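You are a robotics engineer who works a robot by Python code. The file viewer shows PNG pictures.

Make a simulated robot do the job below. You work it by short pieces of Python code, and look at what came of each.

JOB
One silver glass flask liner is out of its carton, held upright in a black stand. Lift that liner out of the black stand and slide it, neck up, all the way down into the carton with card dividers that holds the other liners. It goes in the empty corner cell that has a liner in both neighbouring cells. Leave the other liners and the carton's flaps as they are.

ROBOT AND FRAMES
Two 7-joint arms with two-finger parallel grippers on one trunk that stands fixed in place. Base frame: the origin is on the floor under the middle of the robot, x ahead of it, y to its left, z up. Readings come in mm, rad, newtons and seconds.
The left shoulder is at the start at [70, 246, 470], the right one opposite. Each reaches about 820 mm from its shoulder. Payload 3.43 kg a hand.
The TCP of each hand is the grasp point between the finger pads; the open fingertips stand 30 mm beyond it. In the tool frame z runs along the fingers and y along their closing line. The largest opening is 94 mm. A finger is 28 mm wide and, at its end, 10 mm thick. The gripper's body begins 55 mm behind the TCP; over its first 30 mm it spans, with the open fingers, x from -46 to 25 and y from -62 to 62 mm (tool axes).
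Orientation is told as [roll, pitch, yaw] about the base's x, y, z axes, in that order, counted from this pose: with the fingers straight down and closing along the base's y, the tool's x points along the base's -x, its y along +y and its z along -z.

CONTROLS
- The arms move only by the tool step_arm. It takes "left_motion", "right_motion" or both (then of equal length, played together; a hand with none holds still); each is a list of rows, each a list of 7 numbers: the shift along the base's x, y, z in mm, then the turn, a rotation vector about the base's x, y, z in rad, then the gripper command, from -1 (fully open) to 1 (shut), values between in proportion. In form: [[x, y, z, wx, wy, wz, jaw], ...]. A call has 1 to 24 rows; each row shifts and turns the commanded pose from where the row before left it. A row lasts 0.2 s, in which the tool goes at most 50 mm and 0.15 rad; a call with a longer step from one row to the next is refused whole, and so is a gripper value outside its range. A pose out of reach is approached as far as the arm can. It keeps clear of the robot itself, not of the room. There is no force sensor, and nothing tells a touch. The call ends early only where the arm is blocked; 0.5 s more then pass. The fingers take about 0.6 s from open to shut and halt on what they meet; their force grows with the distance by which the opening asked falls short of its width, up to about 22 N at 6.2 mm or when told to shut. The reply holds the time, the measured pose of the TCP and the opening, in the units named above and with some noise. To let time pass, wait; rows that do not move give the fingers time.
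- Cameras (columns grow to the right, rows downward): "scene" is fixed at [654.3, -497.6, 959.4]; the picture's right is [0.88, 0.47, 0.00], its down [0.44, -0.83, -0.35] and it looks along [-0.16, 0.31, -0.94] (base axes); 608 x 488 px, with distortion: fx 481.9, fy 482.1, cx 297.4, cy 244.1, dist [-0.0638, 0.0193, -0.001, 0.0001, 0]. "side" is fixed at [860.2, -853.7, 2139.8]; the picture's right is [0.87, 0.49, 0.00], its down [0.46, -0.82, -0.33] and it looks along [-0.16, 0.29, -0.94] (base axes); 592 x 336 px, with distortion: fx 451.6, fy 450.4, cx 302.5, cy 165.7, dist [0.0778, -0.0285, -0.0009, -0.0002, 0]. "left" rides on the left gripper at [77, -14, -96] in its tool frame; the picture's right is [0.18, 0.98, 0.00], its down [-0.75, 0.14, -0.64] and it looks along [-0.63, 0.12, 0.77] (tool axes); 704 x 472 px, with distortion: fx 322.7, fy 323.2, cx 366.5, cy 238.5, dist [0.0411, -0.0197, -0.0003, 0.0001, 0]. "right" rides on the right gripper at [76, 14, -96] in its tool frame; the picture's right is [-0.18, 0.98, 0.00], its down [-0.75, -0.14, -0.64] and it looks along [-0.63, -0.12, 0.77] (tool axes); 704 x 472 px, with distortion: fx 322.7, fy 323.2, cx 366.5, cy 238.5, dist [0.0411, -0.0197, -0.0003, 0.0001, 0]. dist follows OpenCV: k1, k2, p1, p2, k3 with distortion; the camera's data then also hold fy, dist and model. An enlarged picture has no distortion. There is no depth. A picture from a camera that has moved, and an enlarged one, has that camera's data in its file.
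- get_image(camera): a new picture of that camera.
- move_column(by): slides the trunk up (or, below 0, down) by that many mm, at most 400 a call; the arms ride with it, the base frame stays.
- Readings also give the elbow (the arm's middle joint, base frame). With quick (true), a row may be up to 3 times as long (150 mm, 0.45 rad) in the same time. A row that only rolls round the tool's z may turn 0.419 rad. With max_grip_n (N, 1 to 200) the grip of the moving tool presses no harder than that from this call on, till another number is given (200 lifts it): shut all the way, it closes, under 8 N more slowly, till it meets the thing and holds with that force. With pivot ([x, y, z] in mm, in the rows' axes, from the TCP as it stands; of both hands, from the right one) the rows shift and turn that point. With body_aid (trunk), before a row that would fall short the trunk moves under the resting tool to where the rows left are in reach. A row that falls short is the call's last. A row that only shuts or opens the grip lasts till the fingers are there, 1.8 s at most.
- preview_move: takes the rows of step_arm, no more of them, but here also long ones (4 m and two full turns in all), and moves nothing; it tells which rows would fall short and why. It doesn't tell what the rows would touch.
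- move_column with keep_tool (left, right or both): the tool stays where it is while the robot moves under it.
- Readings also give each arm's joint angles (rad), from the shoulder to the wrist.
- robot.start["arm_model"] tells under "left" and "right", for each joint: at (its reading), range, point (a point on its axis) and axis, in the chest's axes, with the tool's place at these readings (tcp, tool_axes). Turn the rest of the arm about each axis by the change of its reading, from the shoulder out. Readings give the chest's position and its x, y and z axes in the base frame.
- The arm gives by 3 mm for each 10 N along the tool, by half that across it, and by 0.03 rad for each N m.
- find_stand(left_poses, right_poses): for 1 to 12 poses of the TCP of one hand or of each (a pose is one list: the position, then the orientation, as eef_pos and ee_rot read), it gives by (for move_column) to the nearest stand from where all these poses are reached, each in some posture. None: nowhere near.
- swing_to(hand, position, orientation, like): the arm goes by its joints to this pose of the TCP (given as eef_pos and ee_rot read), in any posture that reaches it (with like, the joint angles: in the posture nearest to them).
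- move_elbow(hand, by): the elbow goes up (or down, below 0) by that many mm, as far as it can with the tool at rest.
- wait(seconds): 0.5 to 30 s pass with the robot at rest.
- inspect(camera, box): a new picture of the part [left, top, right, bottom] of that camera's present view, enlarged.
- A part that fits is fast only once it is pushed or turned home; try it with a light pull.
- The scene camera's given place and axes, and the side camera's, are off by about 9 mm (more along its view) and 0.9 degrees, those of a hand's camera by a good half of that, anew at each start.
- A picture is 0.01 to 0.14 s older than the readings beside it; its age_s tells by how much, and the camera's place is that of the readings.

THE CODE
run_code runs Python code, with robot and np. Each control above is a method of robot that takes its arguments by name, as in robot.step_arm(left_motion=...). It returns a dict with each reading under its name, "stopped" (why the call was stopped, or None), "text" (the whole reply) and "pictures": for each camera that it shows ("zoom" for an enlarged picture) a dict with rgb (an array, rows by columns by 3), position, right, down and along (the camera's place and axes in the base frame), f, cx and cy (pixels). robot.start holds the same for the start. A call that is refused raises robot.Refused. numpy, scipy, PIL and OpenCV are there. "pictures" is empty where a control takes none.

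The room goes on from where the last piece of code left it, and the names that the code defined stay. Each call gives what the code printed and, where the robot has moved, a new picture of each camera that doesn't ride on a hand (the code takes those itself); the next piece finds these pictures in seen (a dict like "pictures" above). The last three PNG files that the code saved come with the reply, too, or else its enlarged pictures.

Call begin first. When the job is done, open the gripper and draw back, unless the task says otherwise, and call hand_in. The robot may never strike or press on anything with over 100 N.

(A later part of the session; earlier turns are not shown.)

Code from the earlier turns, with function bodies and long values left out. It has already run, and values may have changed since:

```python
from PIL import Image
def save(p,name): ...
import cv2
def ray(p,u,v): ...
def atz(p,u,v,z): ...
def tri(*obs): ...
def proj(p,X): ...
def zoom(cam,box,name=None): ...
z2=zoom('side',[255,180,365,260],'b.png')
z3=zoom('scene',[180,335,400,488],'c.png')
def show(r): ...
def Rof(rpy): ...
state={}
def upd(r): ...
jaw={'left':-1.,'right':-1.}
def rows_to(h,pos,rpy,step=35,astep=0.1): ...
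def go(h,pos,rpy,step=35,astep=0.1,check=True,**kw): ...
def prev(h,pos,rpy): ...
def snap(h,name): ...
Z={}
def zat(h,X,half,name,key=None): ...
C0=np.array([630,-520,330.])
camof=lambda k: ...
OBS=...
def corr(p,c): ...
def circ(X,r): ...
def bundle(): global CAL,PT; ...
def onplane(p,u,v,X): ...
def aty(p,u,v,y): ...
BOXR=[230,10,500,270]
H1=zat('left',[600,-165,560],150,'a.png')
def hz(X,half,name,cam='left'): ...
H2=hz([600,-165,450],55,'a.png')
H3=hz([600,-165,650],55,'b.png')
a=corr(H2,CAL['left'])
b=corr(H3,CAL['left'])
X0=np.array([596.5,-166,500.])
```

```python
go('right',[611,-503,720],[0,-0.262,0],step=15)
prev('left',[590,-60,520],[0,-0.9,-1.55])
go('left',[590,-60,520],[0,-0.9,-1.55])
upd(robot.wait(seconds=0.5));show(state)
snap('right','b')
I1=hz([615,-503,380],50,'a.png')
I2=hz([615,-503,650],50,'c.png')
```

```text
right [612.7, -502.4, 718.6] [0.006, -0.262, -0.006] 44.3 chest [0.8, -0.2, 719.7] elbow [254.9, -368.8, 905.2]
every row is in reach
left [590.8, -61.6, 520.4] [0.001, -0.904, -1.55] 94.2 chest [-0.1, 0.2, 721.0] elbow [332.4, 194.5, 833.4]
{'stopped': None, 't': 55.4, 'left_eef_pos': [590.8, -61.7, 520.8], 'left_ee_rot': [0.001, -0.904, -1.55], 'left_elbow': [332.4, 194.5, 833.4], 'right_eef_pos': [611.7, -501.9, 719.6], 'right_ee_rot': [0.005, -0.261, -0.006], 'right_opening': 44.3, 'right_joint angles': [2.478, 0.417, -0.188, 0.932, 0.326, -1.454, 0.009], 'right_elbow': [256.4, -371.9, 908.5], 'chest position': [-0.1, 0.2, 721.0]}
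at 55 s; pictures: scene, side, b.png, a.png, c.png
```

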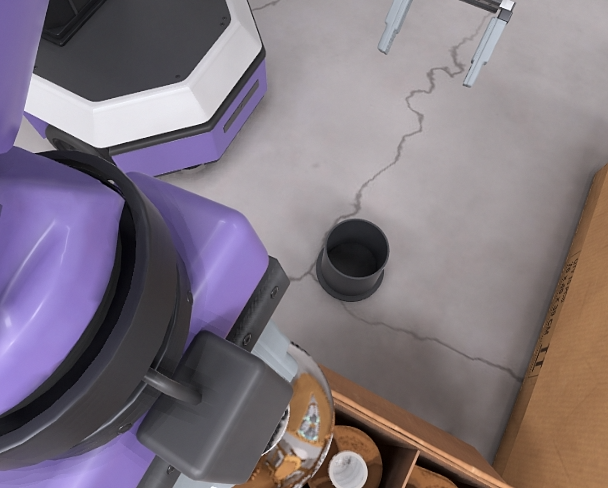

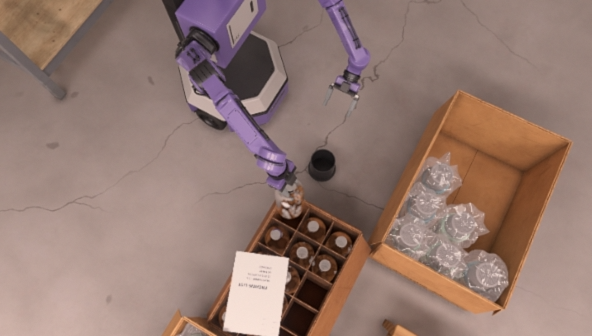

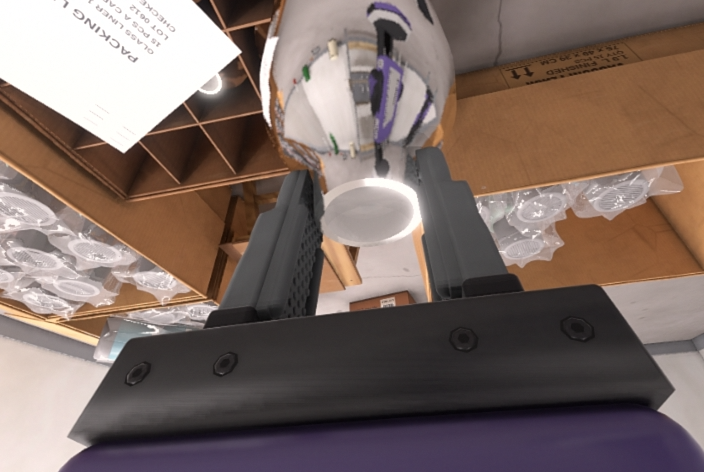

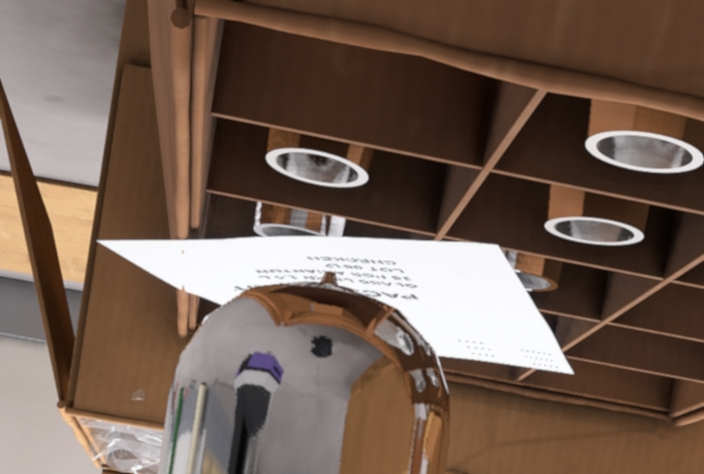

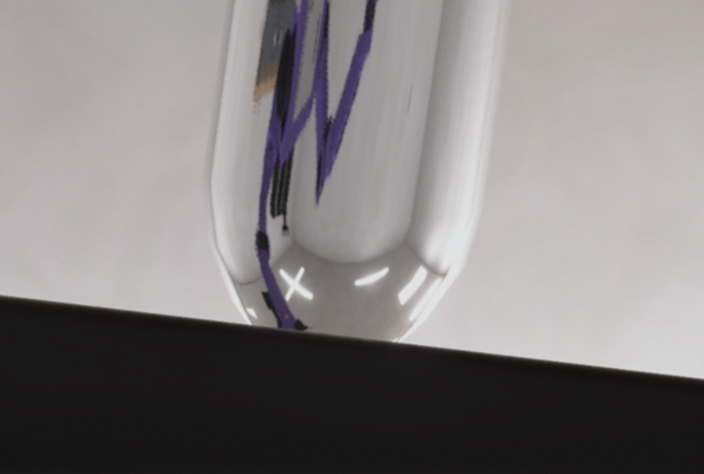

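```python
t=prev('left',[390,-290,510],[0,-0.85,-0.75])
if 'every row' in t:
    go('left',[390,-290,510],[0,-0.85,-0.75])
    upd(robot.wait(seconds=0.5));show(state)
    snap('left','b')
    I3=hz([615,-503,375],60,'a.png')
    I4=hz([615,-503,570],60,'c.png')
```

```text
every row is in reach
left [389.6, -290.4, 511.4] [-0.006, -0.846, -0.741] 94.2 chest [1.3, -1.5, 719.8] elbow [325.5, 117.0, 765.7]
{'stopped': None, 't': 58.7, 'left_eef_pos': [389.6, -290.4, 511.1], 'left_ee_rot': [-0.006, -0.847, -0.743], 'left_elbow': [326.7, 113.4, 765.9], 'right_eef_pos': [611.6, -502.0, 719.6], 'right_ee_rot': [0.007, -0.262, -0.007], 'right_opening': 44.3, 'right_joint angles': [2.478, 0.417, -0.188, 0.929, 0.328, -1.457, 0.01], 'right_elbow': [254.7, -369.0, 906.9], 'chest position': [1.2, -1.6, 719.8]}
at 59 s; pictures: scene, side, b.png, a.png, c.png
```

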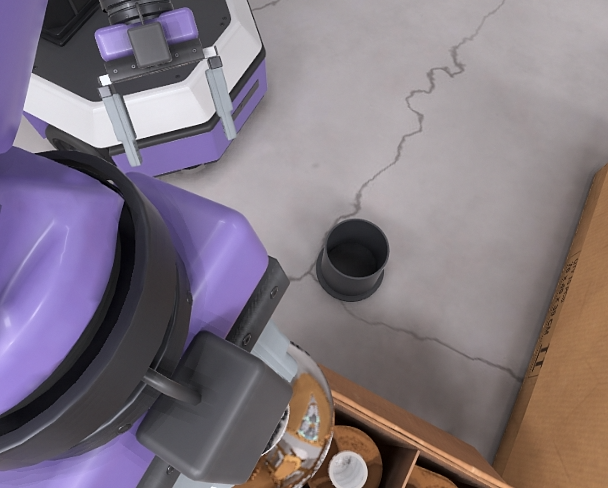

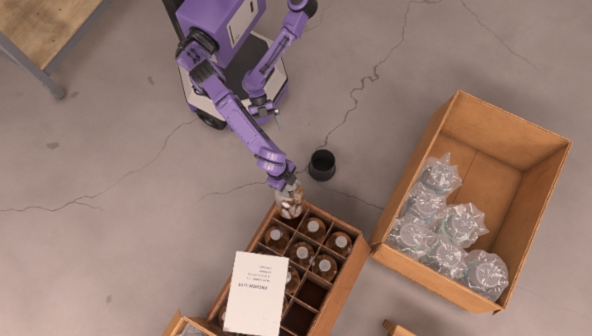

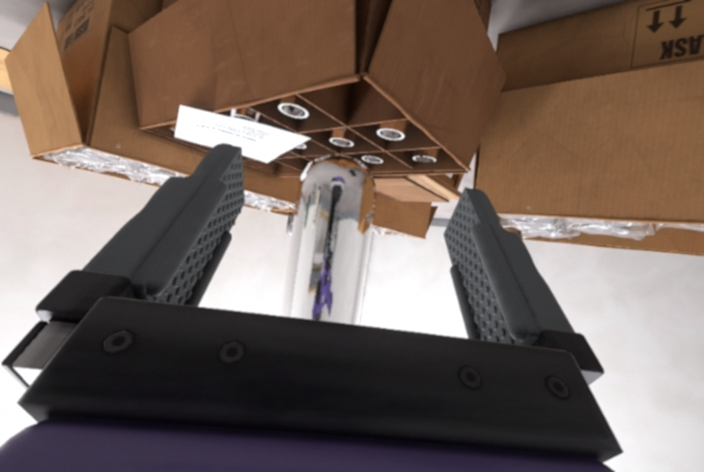

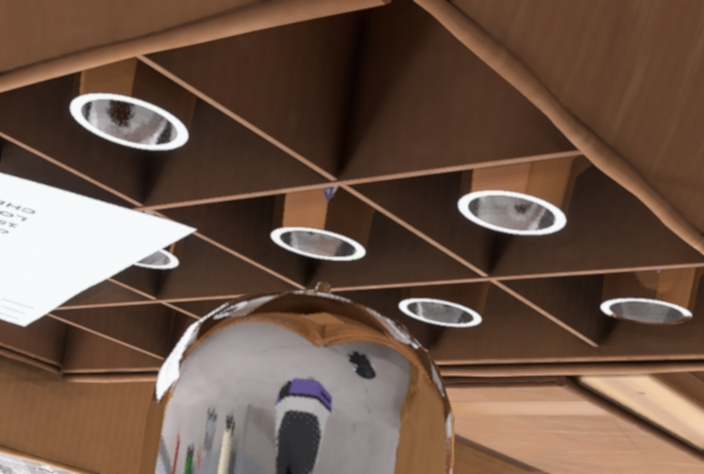

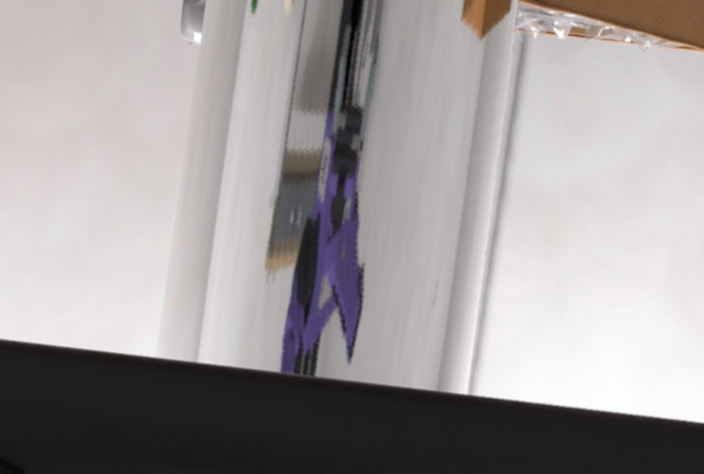

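```python
Z['L4']=I1;Z['L5']=I3
OBS['L4']=dict(div2=(212,115),cross=(486,169),nb1=(645,152),nb2=(317,167),nb3=(594,230),pip=(329,273))
OBS['L5']=dict(cross=(340,183),nb1=(512,213),nb2=(129,122),nb3=(318,244),pip=(323,284))
bundle()
a=corr(I1,CAL['left']);b=corr(I2,CAL['left']);c=corr(I3,CAL['left']);e=corr(I4,CAL['left'])
X0=np.array([615.5,-503.5,500.])
for n,p,q1,q2 in (('low x',a,(163,440),(446,465)),('up x',b,(214,150),(489,175)),('low d',c,(156,455),(452,470)),('up d',e,(161,345),(470,380))):
    u,v=onplane(p,*q1,X0),onplane(p,*q2,X0);print(n,u,v,(u+v)/2)
```

```text
A0 div1 [-0.6 -0.1]; A0 div2 [-0.5 -0.4]; A0 cross [-0.2  0.5]; A0 nb1 [-0.5  0.6]; A0 nb2 [0.  0.5]; A0 nb3 [ 0.2 -0.3]; A1 div1 [-0.1 -0.7]; A1 div2 [-0.5 -0.5]; A1 cross [-0.2 -0.7]; A1 nb1 [-0.2 -0.5]; A1 nb2 [-1.1 -0.4]; A2 div2 [ 0.6 -0.2]; A2 cross [ 0.9 -0.3]; A2 nb2 [ 1.  -0.4]; A2 nb3 [ 0.6 -0. ]; A3 div1 [0.2 1.3]; A3 div2 [0.8 0.9]; A3 cross [0.9 0.2]; A3 nb1 [0.4 0.8]; A3 nb2 [ 0.7 -0.1]; A3 nb3 [-0.  -0.1]; A4 div1 [-0.3 -0.6]; A4 div2 [-0.9  0.5]; A4 cross [-0.4 -0.2]; A4 nb1 [ 0.  -0.6]; A4 nb2 [ 0.  -0.2]; B0 mouth [-0.   0.6]; B1 mouth [ 0.2 -0. ]; B2 mouth [-0.9  0.1]; L1 mouth [ 0.6 -0.7]; S3 div1 [0.4 0.2]; S3 div2 [ 0.4 -0.3]; S3 cross [ 0.3 -0.3]; S3 nb1 [-0.7  0.3]; Ss mouth [-0.4  0.1]; D2 div1 [ 0.3 -0. ]; D2 div2 [-0.6 -0.1]; D2 cross [-0.2  0.7]; D2 nb1 [-0.1  0.4]; D2 nb2 [ 0.2 -0.2]; D2 nb3 [0.1 0.1]; D1 mouth [ 0.3 -0.8]; L2 mouth [0.5 0.2]; L4 div2 [ 0.2 -0.1]; L4 cross [ 0.4 -0.1]; L4 nb1 [ 0.1 -0.7]; L4 nb2 [ 0.3 -0.1]; L4 nb3 [-0.2 -0.4]; L4 pip [-0.  -0.4]; L5 cross [-1.   0.4]; L5 nb1 [0.4 0.6]; L5 nb2 [-0.5  0.4]; L5 nb3 [-0.6  0.5]; L5 pip [-0.1  0.4]; 
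right [ 1.  -1.2  2.2] [-0.59, -0.42, 0.1]
left [ 3.5 -0.2  4.5] [0.17, 0.18, -0.26]
scene [-1.7 -3.4 16.2] [0.56, -0.25, -0.1]
side [ -0.3   2.9 -10.4] [-0.25, 0.2, 0.24]
cross [ 672.8 -560.3  326.5] [0.5 0.5 1.8]
div1 [ 673.2 -448.6  326.5] [0.7 0.5 1.9]
div2 [ 561.  -560.3  326.7] [0.4 0.5 1.8]
mouth [ 591.8 -159.6  324.3] [0.6 0.6 1.7]
nb1 [ 723.5 -508.8  324.7] [0.6 0.5 1.7]
nb2 [ 607.4 -611.7  323.9] [0.5 0.6 1.8]
nb3 [ 735.  -623.9  324. ] [0.7 0.7 1.9]
pip [ 612.3 -505.1  391.9] [0.9 1.4 1.7]
low x [-53.6 462.1] [ 49.6 454.7] [ -2.  458.4]
up x [-49.4 621.3] [ 51.5 616.6] [  1.1 619. ]
low d [-49.1 457. ] [ 48.9 446. ] [ -0.1 451.5]
up d [-50.7 609.9] [ 51.6 608.8] [  0.5 609.3]
at 59 s; pictures: none, as the robot has not moved
```

```python
RP=[0.005,-0.274,-0.003]
go('right',[610.8,-502,690],RP,step=10)
go('right',[610.8,-502,660],RP,step=10)
upd(robot.wait(seconds=0.5))
J0=hz([615,-503,350],55,'a.png')
go('right',[610.8,-502,615],RP,step=8)
upd(robot.wait(seconds=0.5));show(state)
J1=hz([615,-503,350],55,'b.png')
g3=zoom('right',BOXR,'c.png')
```

```text
right [612.0, -503.4, 689.4] [0.004, -0.272, 0.004] 44.3 chest [1.2, -1.7, 719.8] elbow [253.1, -369.2, 907.2]
right [608.1, -501.8, 659.5] [0.004, -0.271, -0.004] 44.3 chest [1.3, -1.6, 719.8] elbow [253.3, -374.3, 907.3]
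right [612.3, -499.7, 615.0] [0.004, -0.271, -0.004] 44.3 chest [1.3, -1.7, 719.8] elbow [263.9, -377.3, 892.4]
{'stopped': None, 't': 63.6, 'left_eef_pos': [389.7, -290.4, 511.1], 'left_ee_rot': [-0.006, -0.847, -0.743], 'left_elbow': [326.7, 113.4, 765.9], 'right_eef_pos': [612.2, -499.7, 615.4], 'right_ee_rot': [0.006, -0.271, -0.004], 'right_opening': 44.3, 'right_joint angles': [2.414, 0.443, -0.201, 1.129, 0.234, -1.117, -0.131], 'right_elbow': [263.9, -377.3, 892.4], 'chest position': [1.2, -1.6, 719.8]}
at 64 s; pictures: scene, side, a.png, b.png, c.png
```

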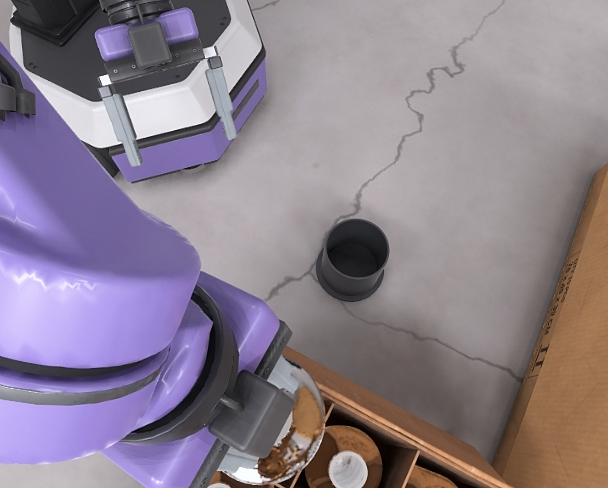

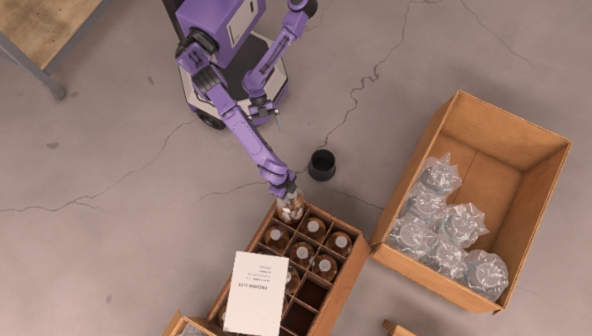

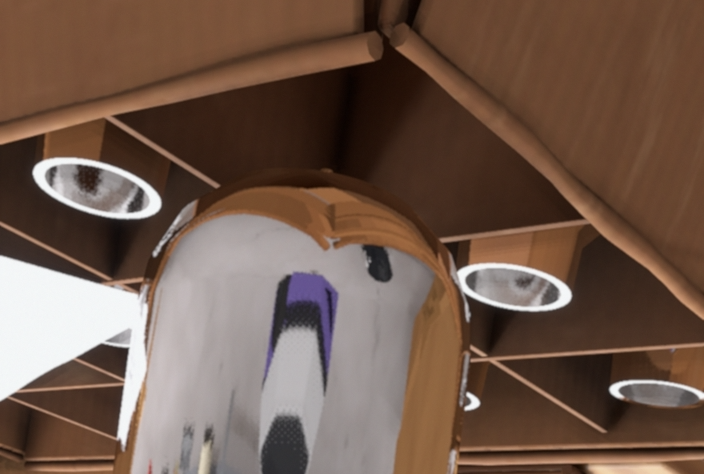

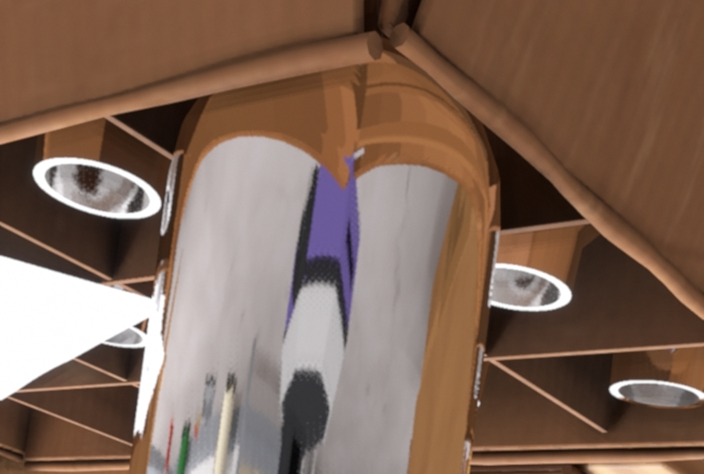

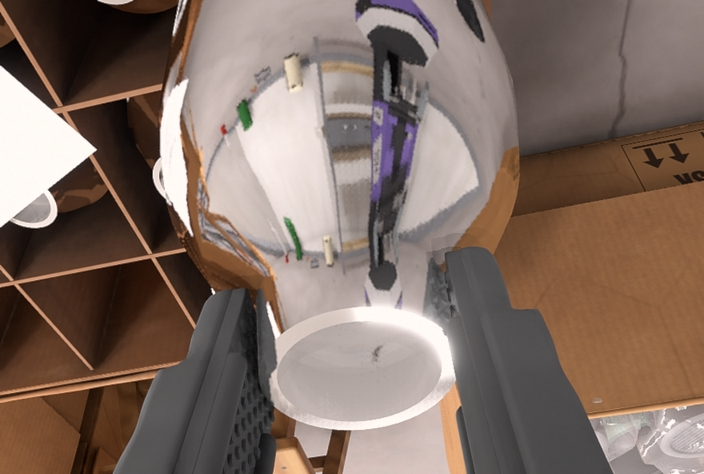

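```python
c=corr(J1,CAL['left'])
u,v=onplane(c,164,300,X0),onplane(c,487,330,X0);print(u,v,(u+v)/2)
def down(dz,dx=0,dy=0,step=8):
    n=int(np.ceil(abs(dz)/step))
    r=upd(robot.step_arm(right_motion=[[dx/n,dy/n,-dz/n,0,0,0,jaw['right']]]*n))
    print(r['stopped'],r['right_eef_pos'],r['right_ee_rot'],r['right_opening'],r['chest position']);return r
r=upd(robot.step_arm(right_motion=[[-0.7,-1.8,0,0,0,0,1]]));print(r['right_eef_pos'])
down(40)
J2=hz([615,-503,350],55,'a.png')
g4=zoom('right',BOXR,'b.png')
```

```text
[-49.5 379.2] [ 50.4 370.3] [  0.5 374.7]
[612.9, -501.0, 616.5]
None [611.3, -503.7, 576.2] [0.006, -0.273, -0.004] 44.3 [1.3, -1.6, 719.8]
at 66 s; pictures: scene, side, a.png, b.png
```

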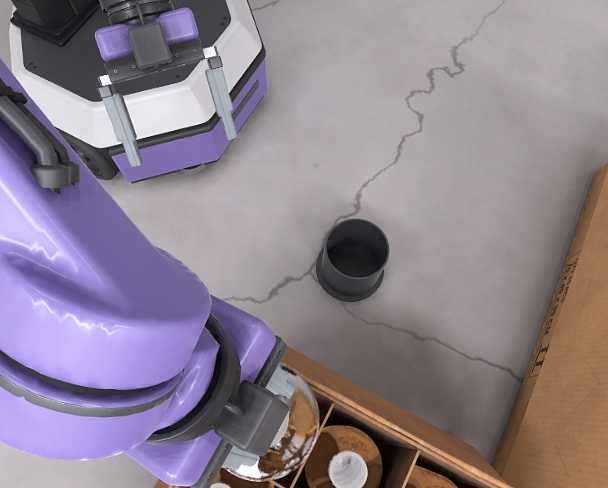

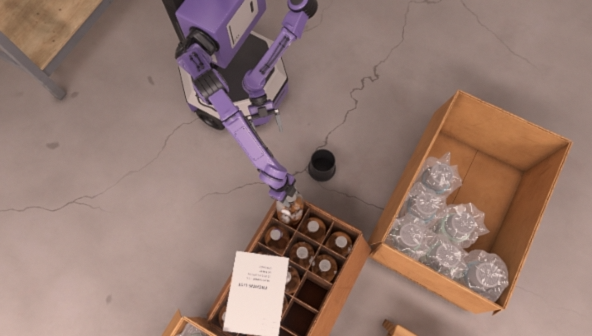

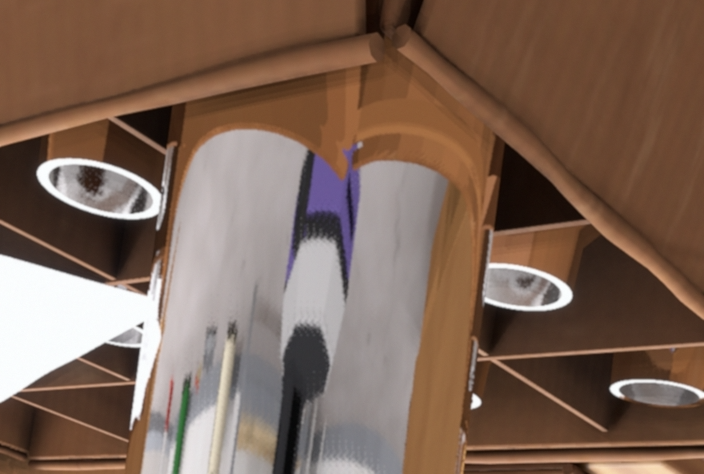

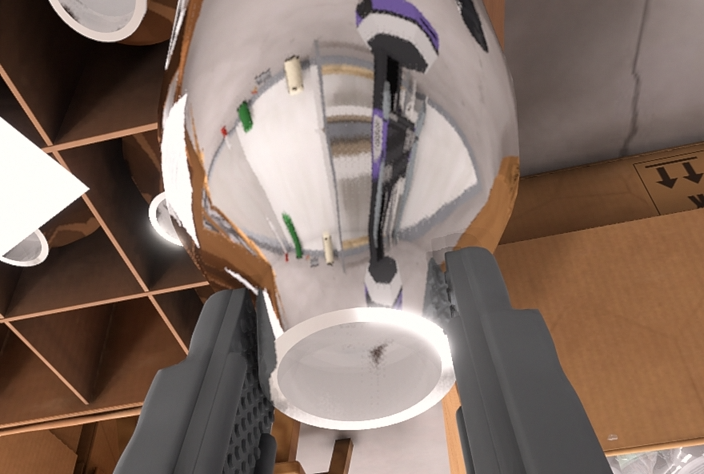

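```python
def blend(p,q,name):
    A=cv2.cvtColor(np.asarray(p['rgb']).astype(np.uint8),cv2.COLOR_RGB2GRAY).astype(float);B=cv2.cvtColor(np.asarray(q['rgb']).astype(np.uint8),cv2.COLOR_RGB2GRAY).astype(float)
    A=A/A.mean()*110;B=B/B.mean()*110
    Image.fromarray(np.clip(np.stack([A,B,B],2),0,255).astype(np.uint8)).save(name)
blend(J1,J2,'a.png')
blend(z2,zoom('side',[255,180,365,260]),'b.png')
blend(z3,zoom('scene',[180,335,400,488]),'c.png')
for j in (J0,J1,J2): print(j['position'],j['cx'],j['cy'],j['along'].tolist())
```

```text
[ 290.7 -217.9  517.7] 409.6 733.7 [0.808, -0.588, -0.0371]
[ 290.7 -217.9  517.7] 409.6 733.7 [0.8081, -0.588, -0.0371]
[ 290.8 -217.9  517.7] 411.3 730.7 [0.8081, -0.5879, -0.0372]
at 66 s; pictures: a.png, b.png, c.png
```

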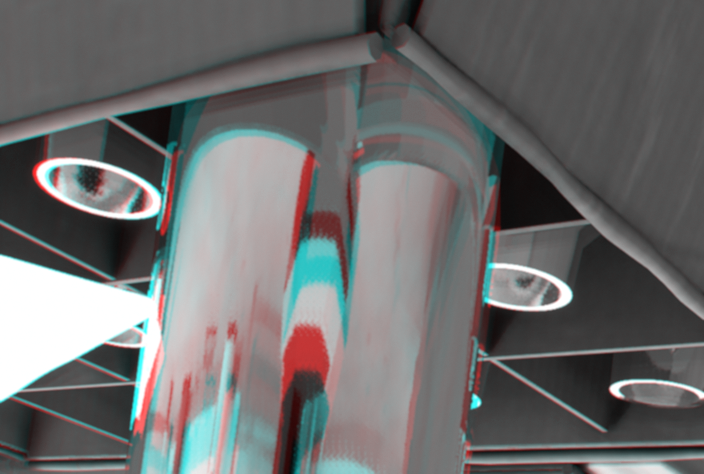

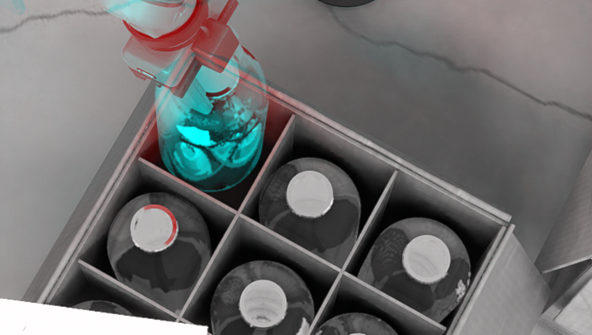

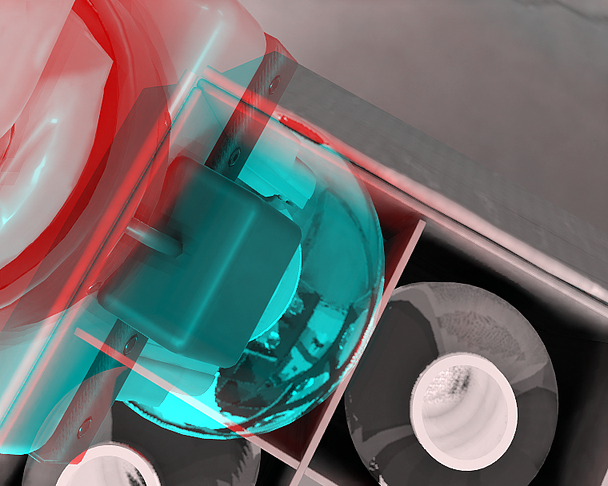

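```python
prev('right',[611,-502.5,328],RP)
down(70,dy=0.7)
g5=zoom('right',BOXR);
down(70)
g6=zoom('right',BOXR,'b.png');
blend(g4,g6,'c.png')
J3=hz([615,-503,370],55,'a.png')
```

```text
every row is in reach
None [611.2, -500.3, 504.7] [0.004, -0.271, -0.004] 44.3 [1.3, -1.6, 719.8]
None [611.9, -501.1, 436.0] [0.004, -0.271, -0.004] 44.3 [1.3, -1.6, 719.8]
at 70 s; pictures: scene, side, b.png, c.png, a.png
```

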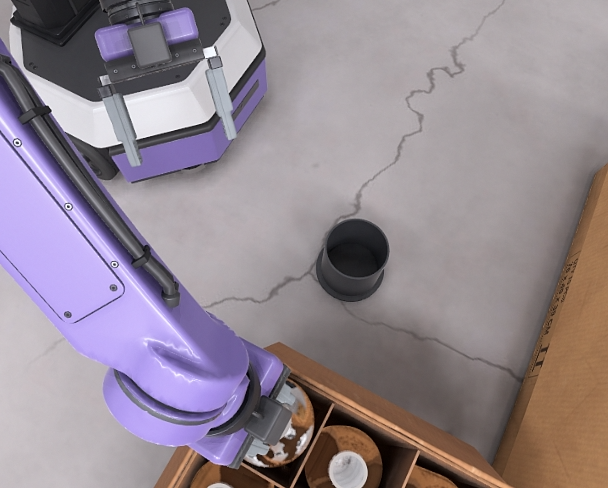

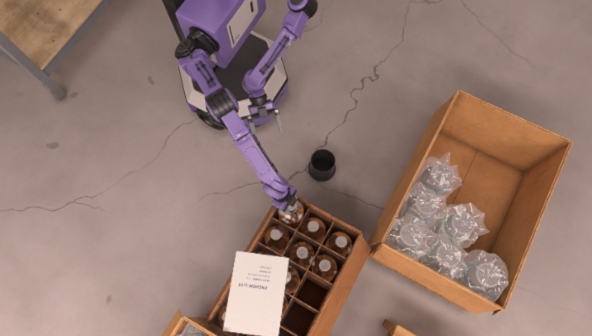

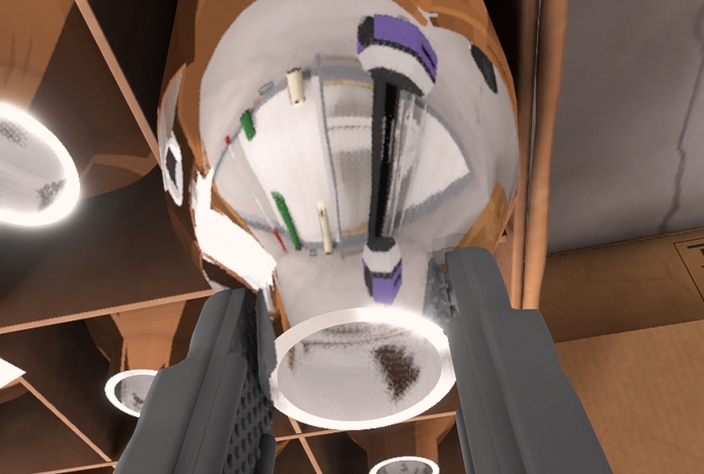

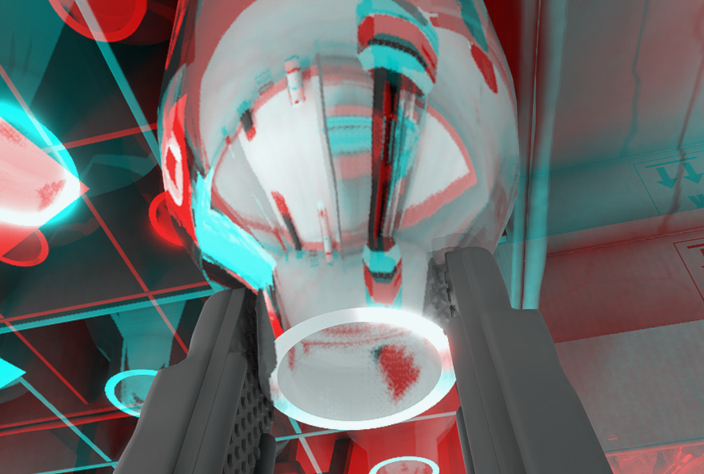

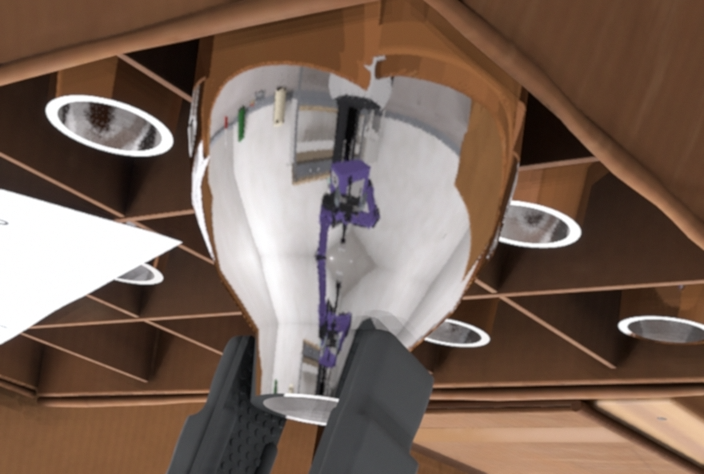

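```python
down(45,dy=-1.0,dx=-0.5)
down(41,step=6)
g7=zoom('right',BOXR,'b.png');
J4=hz([590,-490,370],60,'a.png')
snap('right','c');
```

```text
None [610.7, -503.0, 389.9] [0.006, -0.273, -0.004] 44.3 [1.3, -1.6, 719.8]
None [610.7, -502.9, 348.8] [0.004, -0.273, -0.004] 44.3 [1.3, -1.7, 719.8]
at 73 s; pictures: scene, side, b.png, a.png, c.png
```

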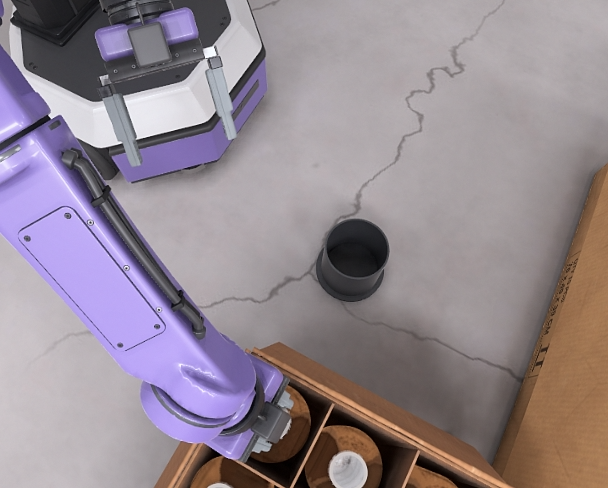

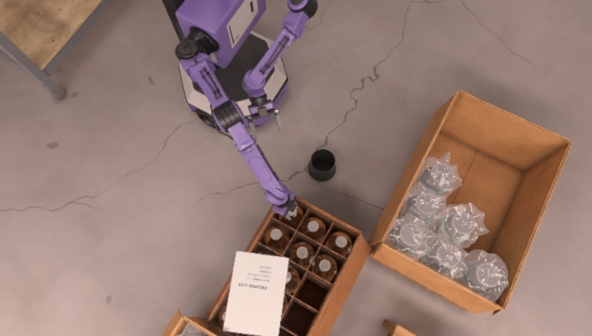

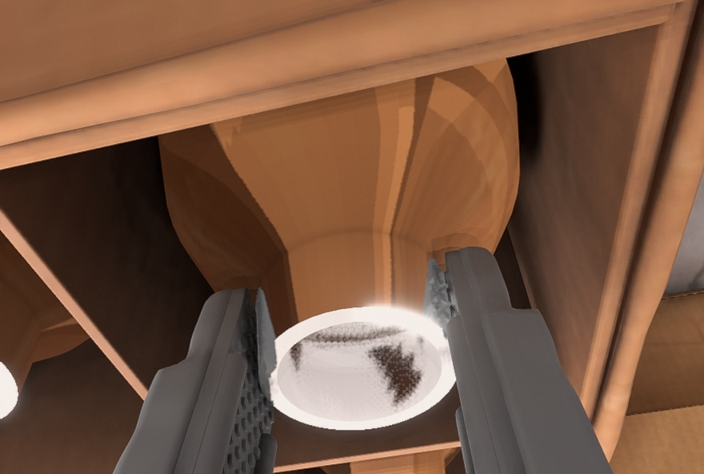

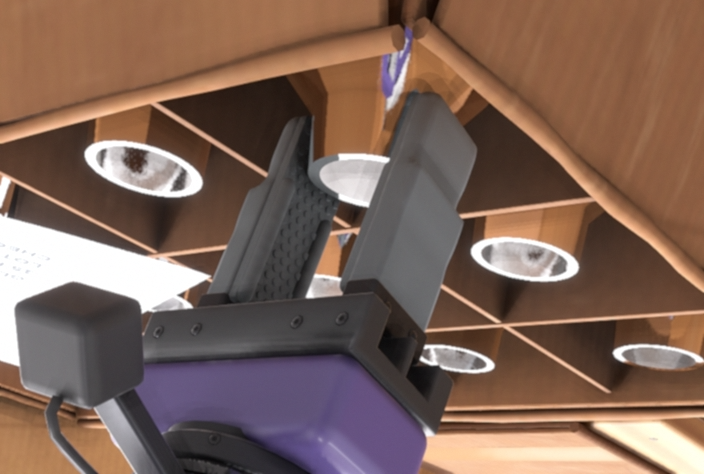

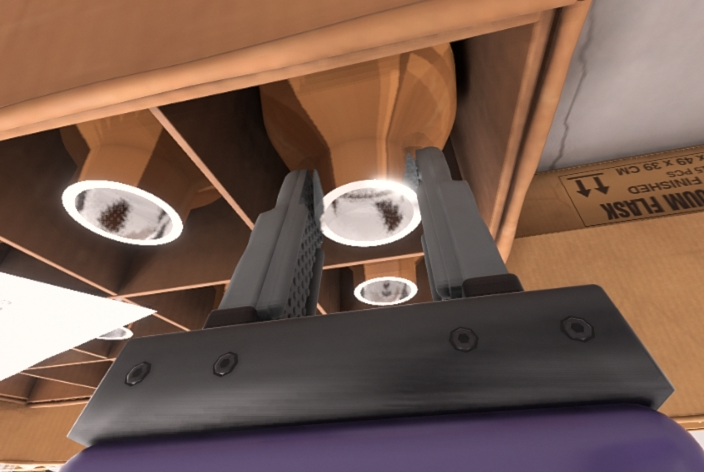

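```python
def rimshift(p,q):
    A=cv2.cvtColor(np.asarray(p['rgb']).astype(np.uint8),cv2.COLOR_RGB2GRAY).astype(np.float32);B=cv2.cvtColor(np.asarray(q['rgb']).astype(np.uint8),cv2.COLOR_RGB2GRAY).astype(np.float32)
    T=A[295:440,290:435];m=cv2.matchTemplate(B[270:470,270:455],T,cv2.TM_CCOEFF_NORMED)
    _,v,_,l=cv2.minMaxLoc(m);return (l[0]-20,l[1]-25,round(v,2))
down(8,step=4);g=zoom('right',BOXR);print(rimshift(g7,g))
for i in range(5):
    z0=state['right_eef_pos'][2]
    down(2.5);g=zoom('right',BOXR,'b.png');s=rimshift(g7,g);print(s,'moved',round(z0-state['right_eef_pos'][2],1))
    if abs(s[1])>=2 or state['right_eef_pos'][2]<331.5: break
J5=hz([615,-503,335],50,'a.png')
```

```text
None [610.8, -502.4, 340.7] [0.004, -0.273, -0.004] 44.3 [1.3, -1.7, 719.8]
(0, 0, 0.97)
None [610.9, -503.0, 338.2] [0.004, -0.271, -0.004] 44.3 [1.3, -1.6, 719.8]
(0, 0, 0.96) moved 2.5
None [610.1, -501.5, 334.9] [0.004, -0.271, -0.004] 44.3 [1.3, -1.6, 719.8]
(0, 0, 0.95) moved 3.3
None [610.4, -501.6, 333.6] [0.004, -0.271, -0.004] 44.3 [1.2, -1.5, 719.9]
(0, 0, 0.94) moved 1.3
None [610.9, -501.8, 333.6] [0.006, -0.273, -0.004] 44.3 [-0.3, -0.3, 717.7]
(0, 0, 0.95) moved 0.0
None [612.6, -502.2, 332.9] [0.006, -0.273, -0.004] 44.3 [-0.5, -0.1, 717.7]
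(0, 0, 0.95) moved 0.7
at 77 s; pictures: scene, side, b.png, a.png
```

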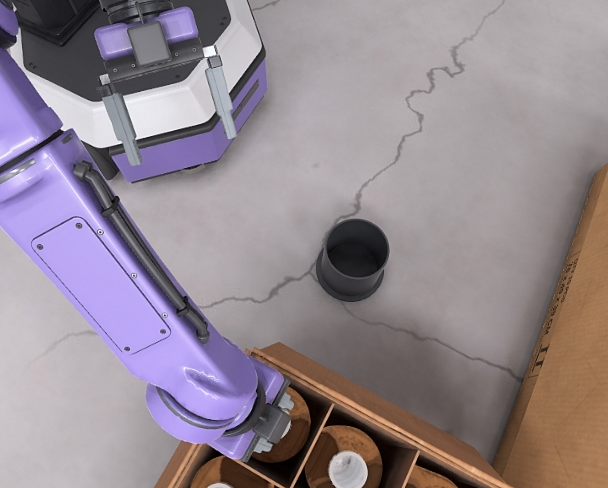

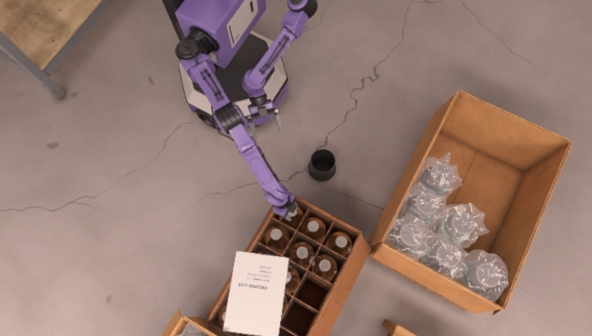

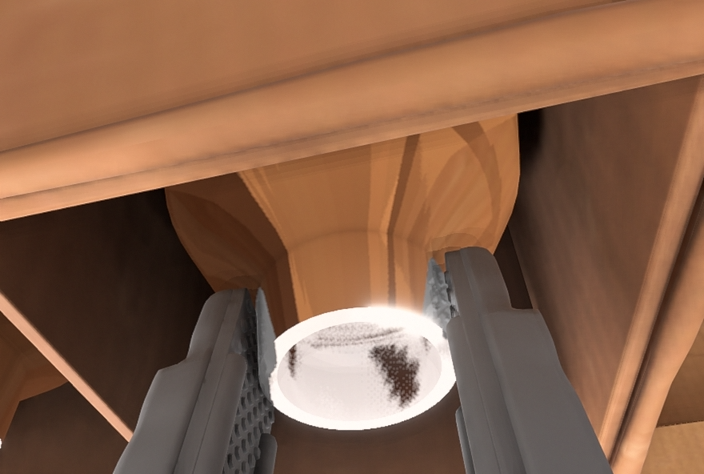

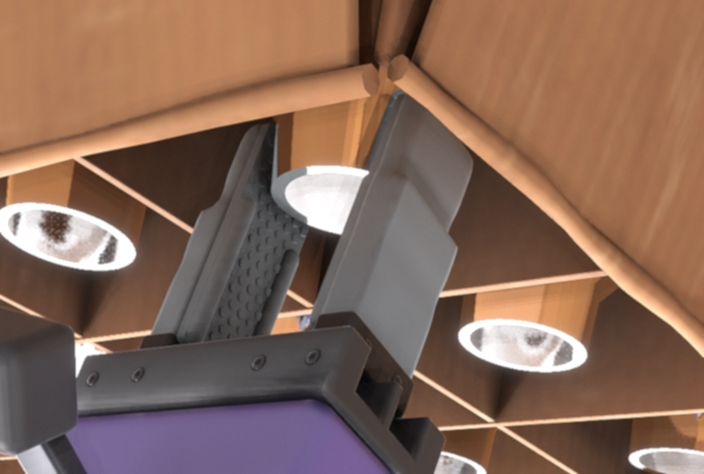

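```python
down(-2.5,dx=-0.5)
for j in (0.0,-0.1,-0.28):
    jaw['right']=j
    r=upd(robot.step_arm(right_motion=[[0,0,0,0,0,0,j]]*2));print(r['right_eef_pos'],r['right_opening'])
upd(robot.wait(seconds=1))
g=zoom('right',BOXR,'b.png')
J6=hz([615,-503,335],50,'a.png')
```

```text
None [610.8, -504.1, 333.1] [0.007, -0.274, -0.006] 44.3 [-0.2, -0.5, 717.6]
[610.7, -503.2, 332.2] 47.1
[610.5, -503.7, 331.8] 51.1
[610.6, -503.8, 331.3] 60.3
at 81 s; pictures: scene, side, b.png, a.png
```

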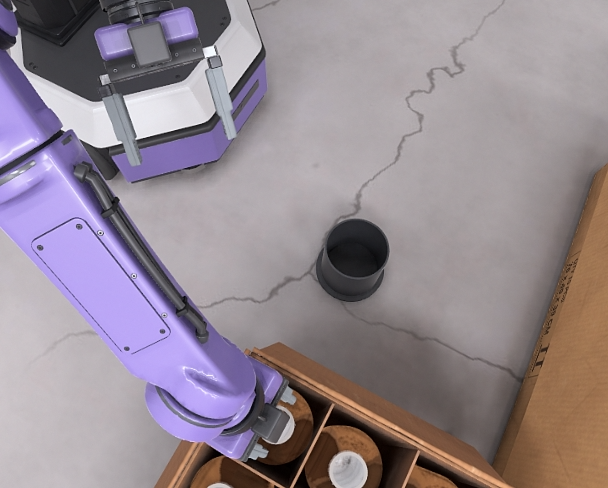

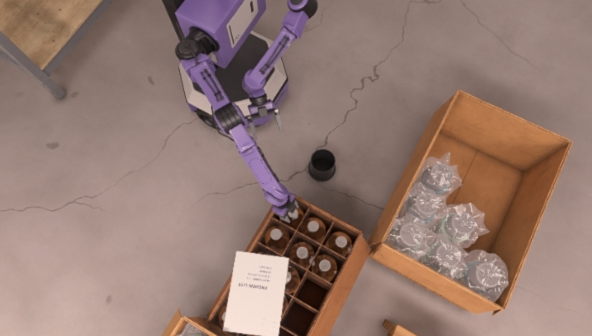

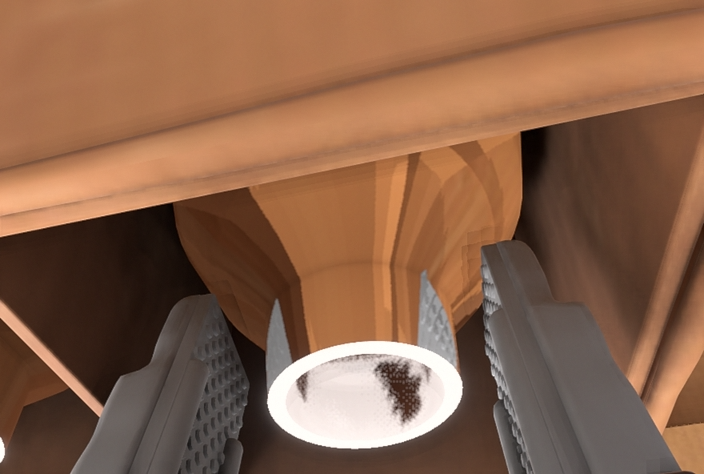

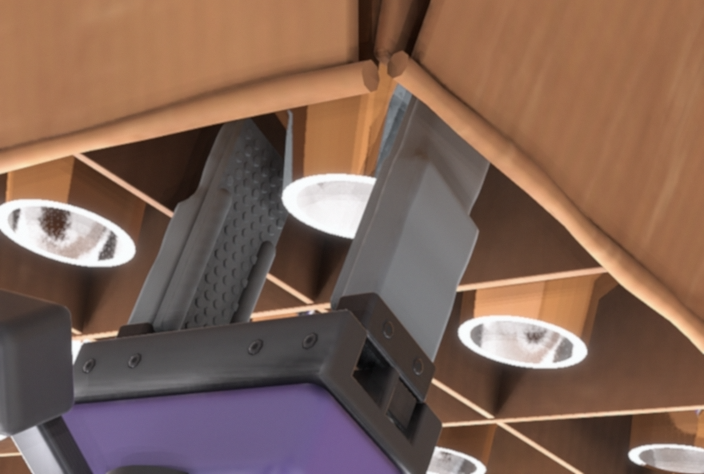

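```python
down(-60,step=10)
down(-80,step=20,dx=-20)
jaw['right']=-1.
go('right',[540,-495,490],[0,0,0])
upd(robot.wait(seconds=1))
K1=zat('right',C0,100,'b.png')
K2=zat('left',[630,-520,330],55,'a.png')
```

```text
None [608.7, -501.8, 391.3] [0.0, -0.278, -0.004] 60.3 [-0.2, -0.4, 717.6]
None [591.5, -505.2, 471.9] [0.0, -0.278, -0.004] 60.3 [0.0, -0.6, 717.4]
right [539.1, -493.5, 490.1] [-0.004, 0.001, -0.005] 94.1 chest [0.0, -0.5, 717.4] elbow [286.3, -370.7, 868.3]
at 86 s; pictures: scene, side, b.png, a.png
```

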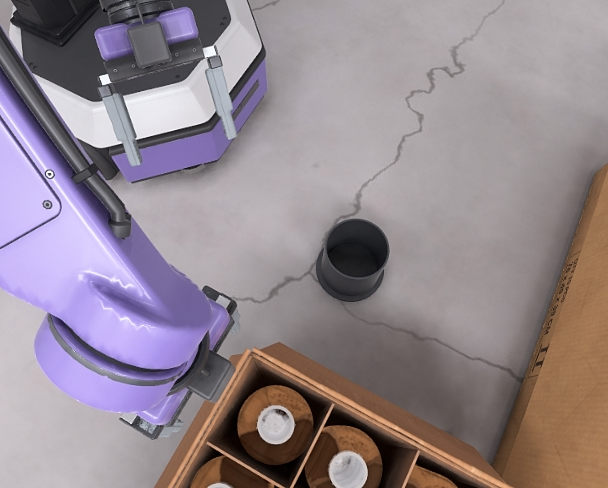

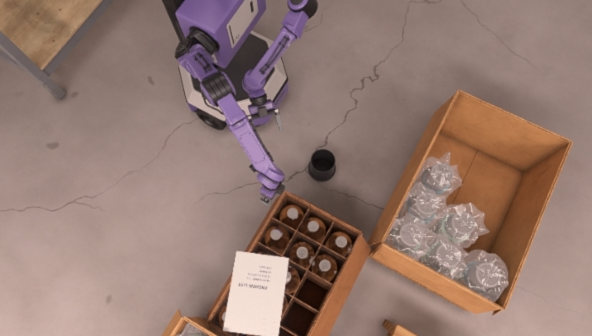

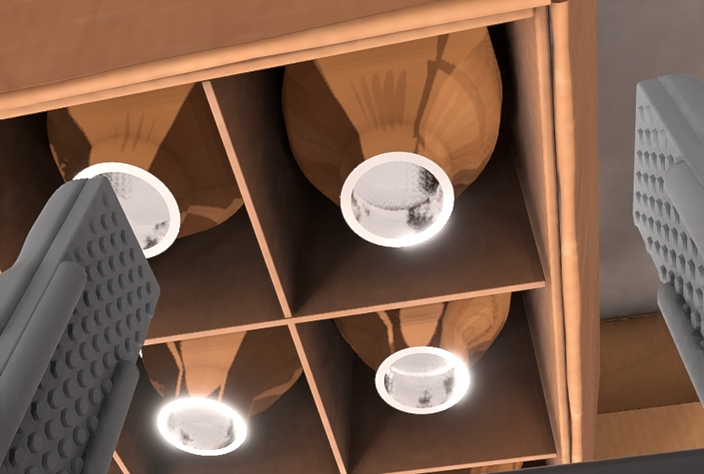

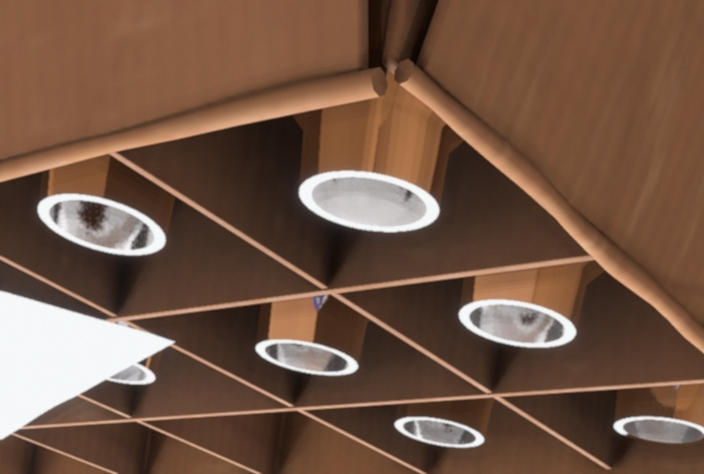

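```python
a=corr(K1,CAL['right']);b=corr(K2,CAL['left'])
print('placed',tri((a,397,199),(b,369,201)),'nb1',tri((a,422,380),(b,517,323)),'nb3',tri((a,202,426),(b,306,357)))
t=prev('left',[470,60,560],[0,-0.7,-0.9])
if 'every row' in t: go('left',[470,60,560],[0,-0.7,-0.9])
t=prev('right',[390,-440,580],[0,0,0])
if 'every row' in t: go('right',[390,-440,580],[0,0,0])
upd(robot.wait(seconds=2))
blend(robot.start['pictures']['scene'],robot.get_image(camera='scene')['pictures']['scene'],'a.png')
blend(robot.start['pictures']['side'],robot.get_image(camera='side')['pictures']['side'],'b.png')
zoom('side',[200,170,400,336],'c.png');
```

```text
placed (array([ 621.5, -502. ,  324.4]), [0.2, 0.2]) nb1 (array([ 722.4, -507.9,  324.6]), [0.8, 0.8]) nb3 (array([ 736. , -623.8,  323.1]), [0.9, 0.9])
every row is in reach
left [470.0, 60.8, 558.8] [-0.004, -0.704, -0.902] 94.2 chest [-0.1, -1.1, 721.2] elbow [260.1, 437.1, 829.4]
every row is in reach
right [390.2, -437.6, 579.2] [0.005, -0.002, 0.002] 94.1 chest [-0.1, -1.0, 721.2] elbow [159.9, -325.7, 985.6]
at 93 s; pictures: scene, side, a.png, b.png, c.png
```

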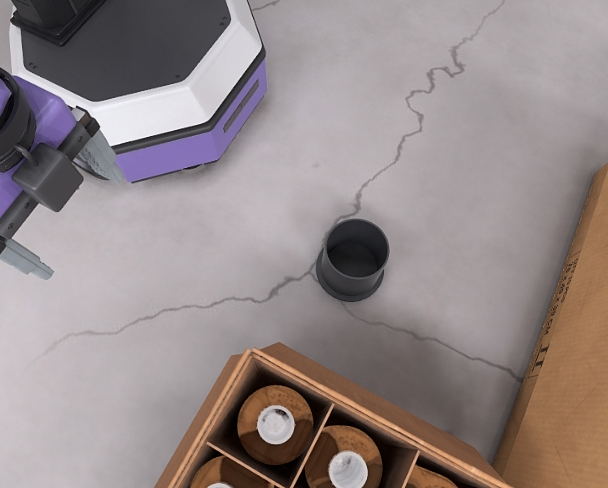

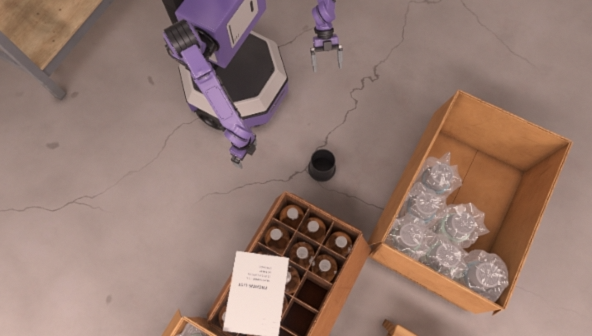

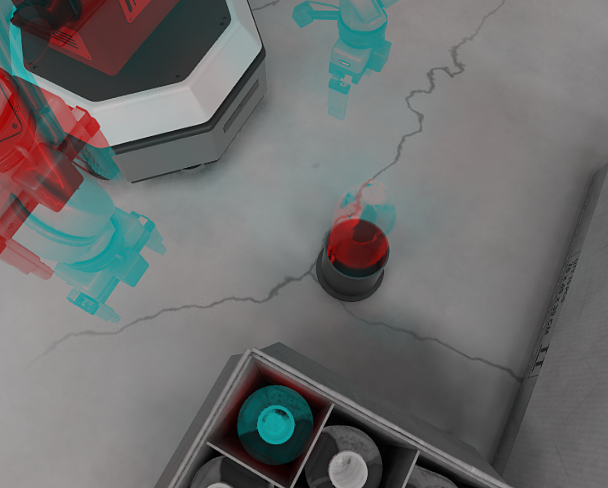

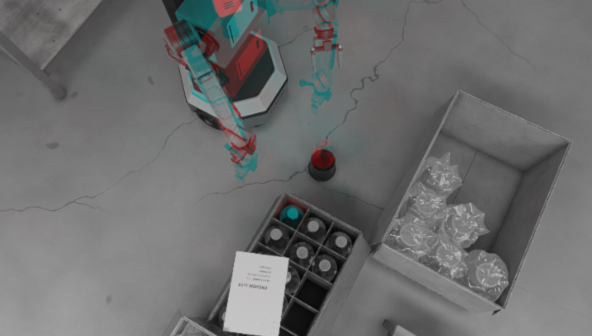

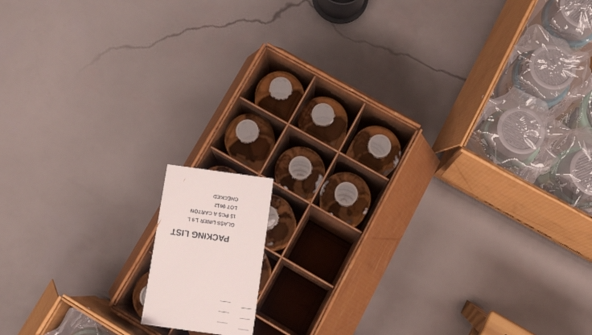

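Request:
hand_in()

```text
Handed in.
```

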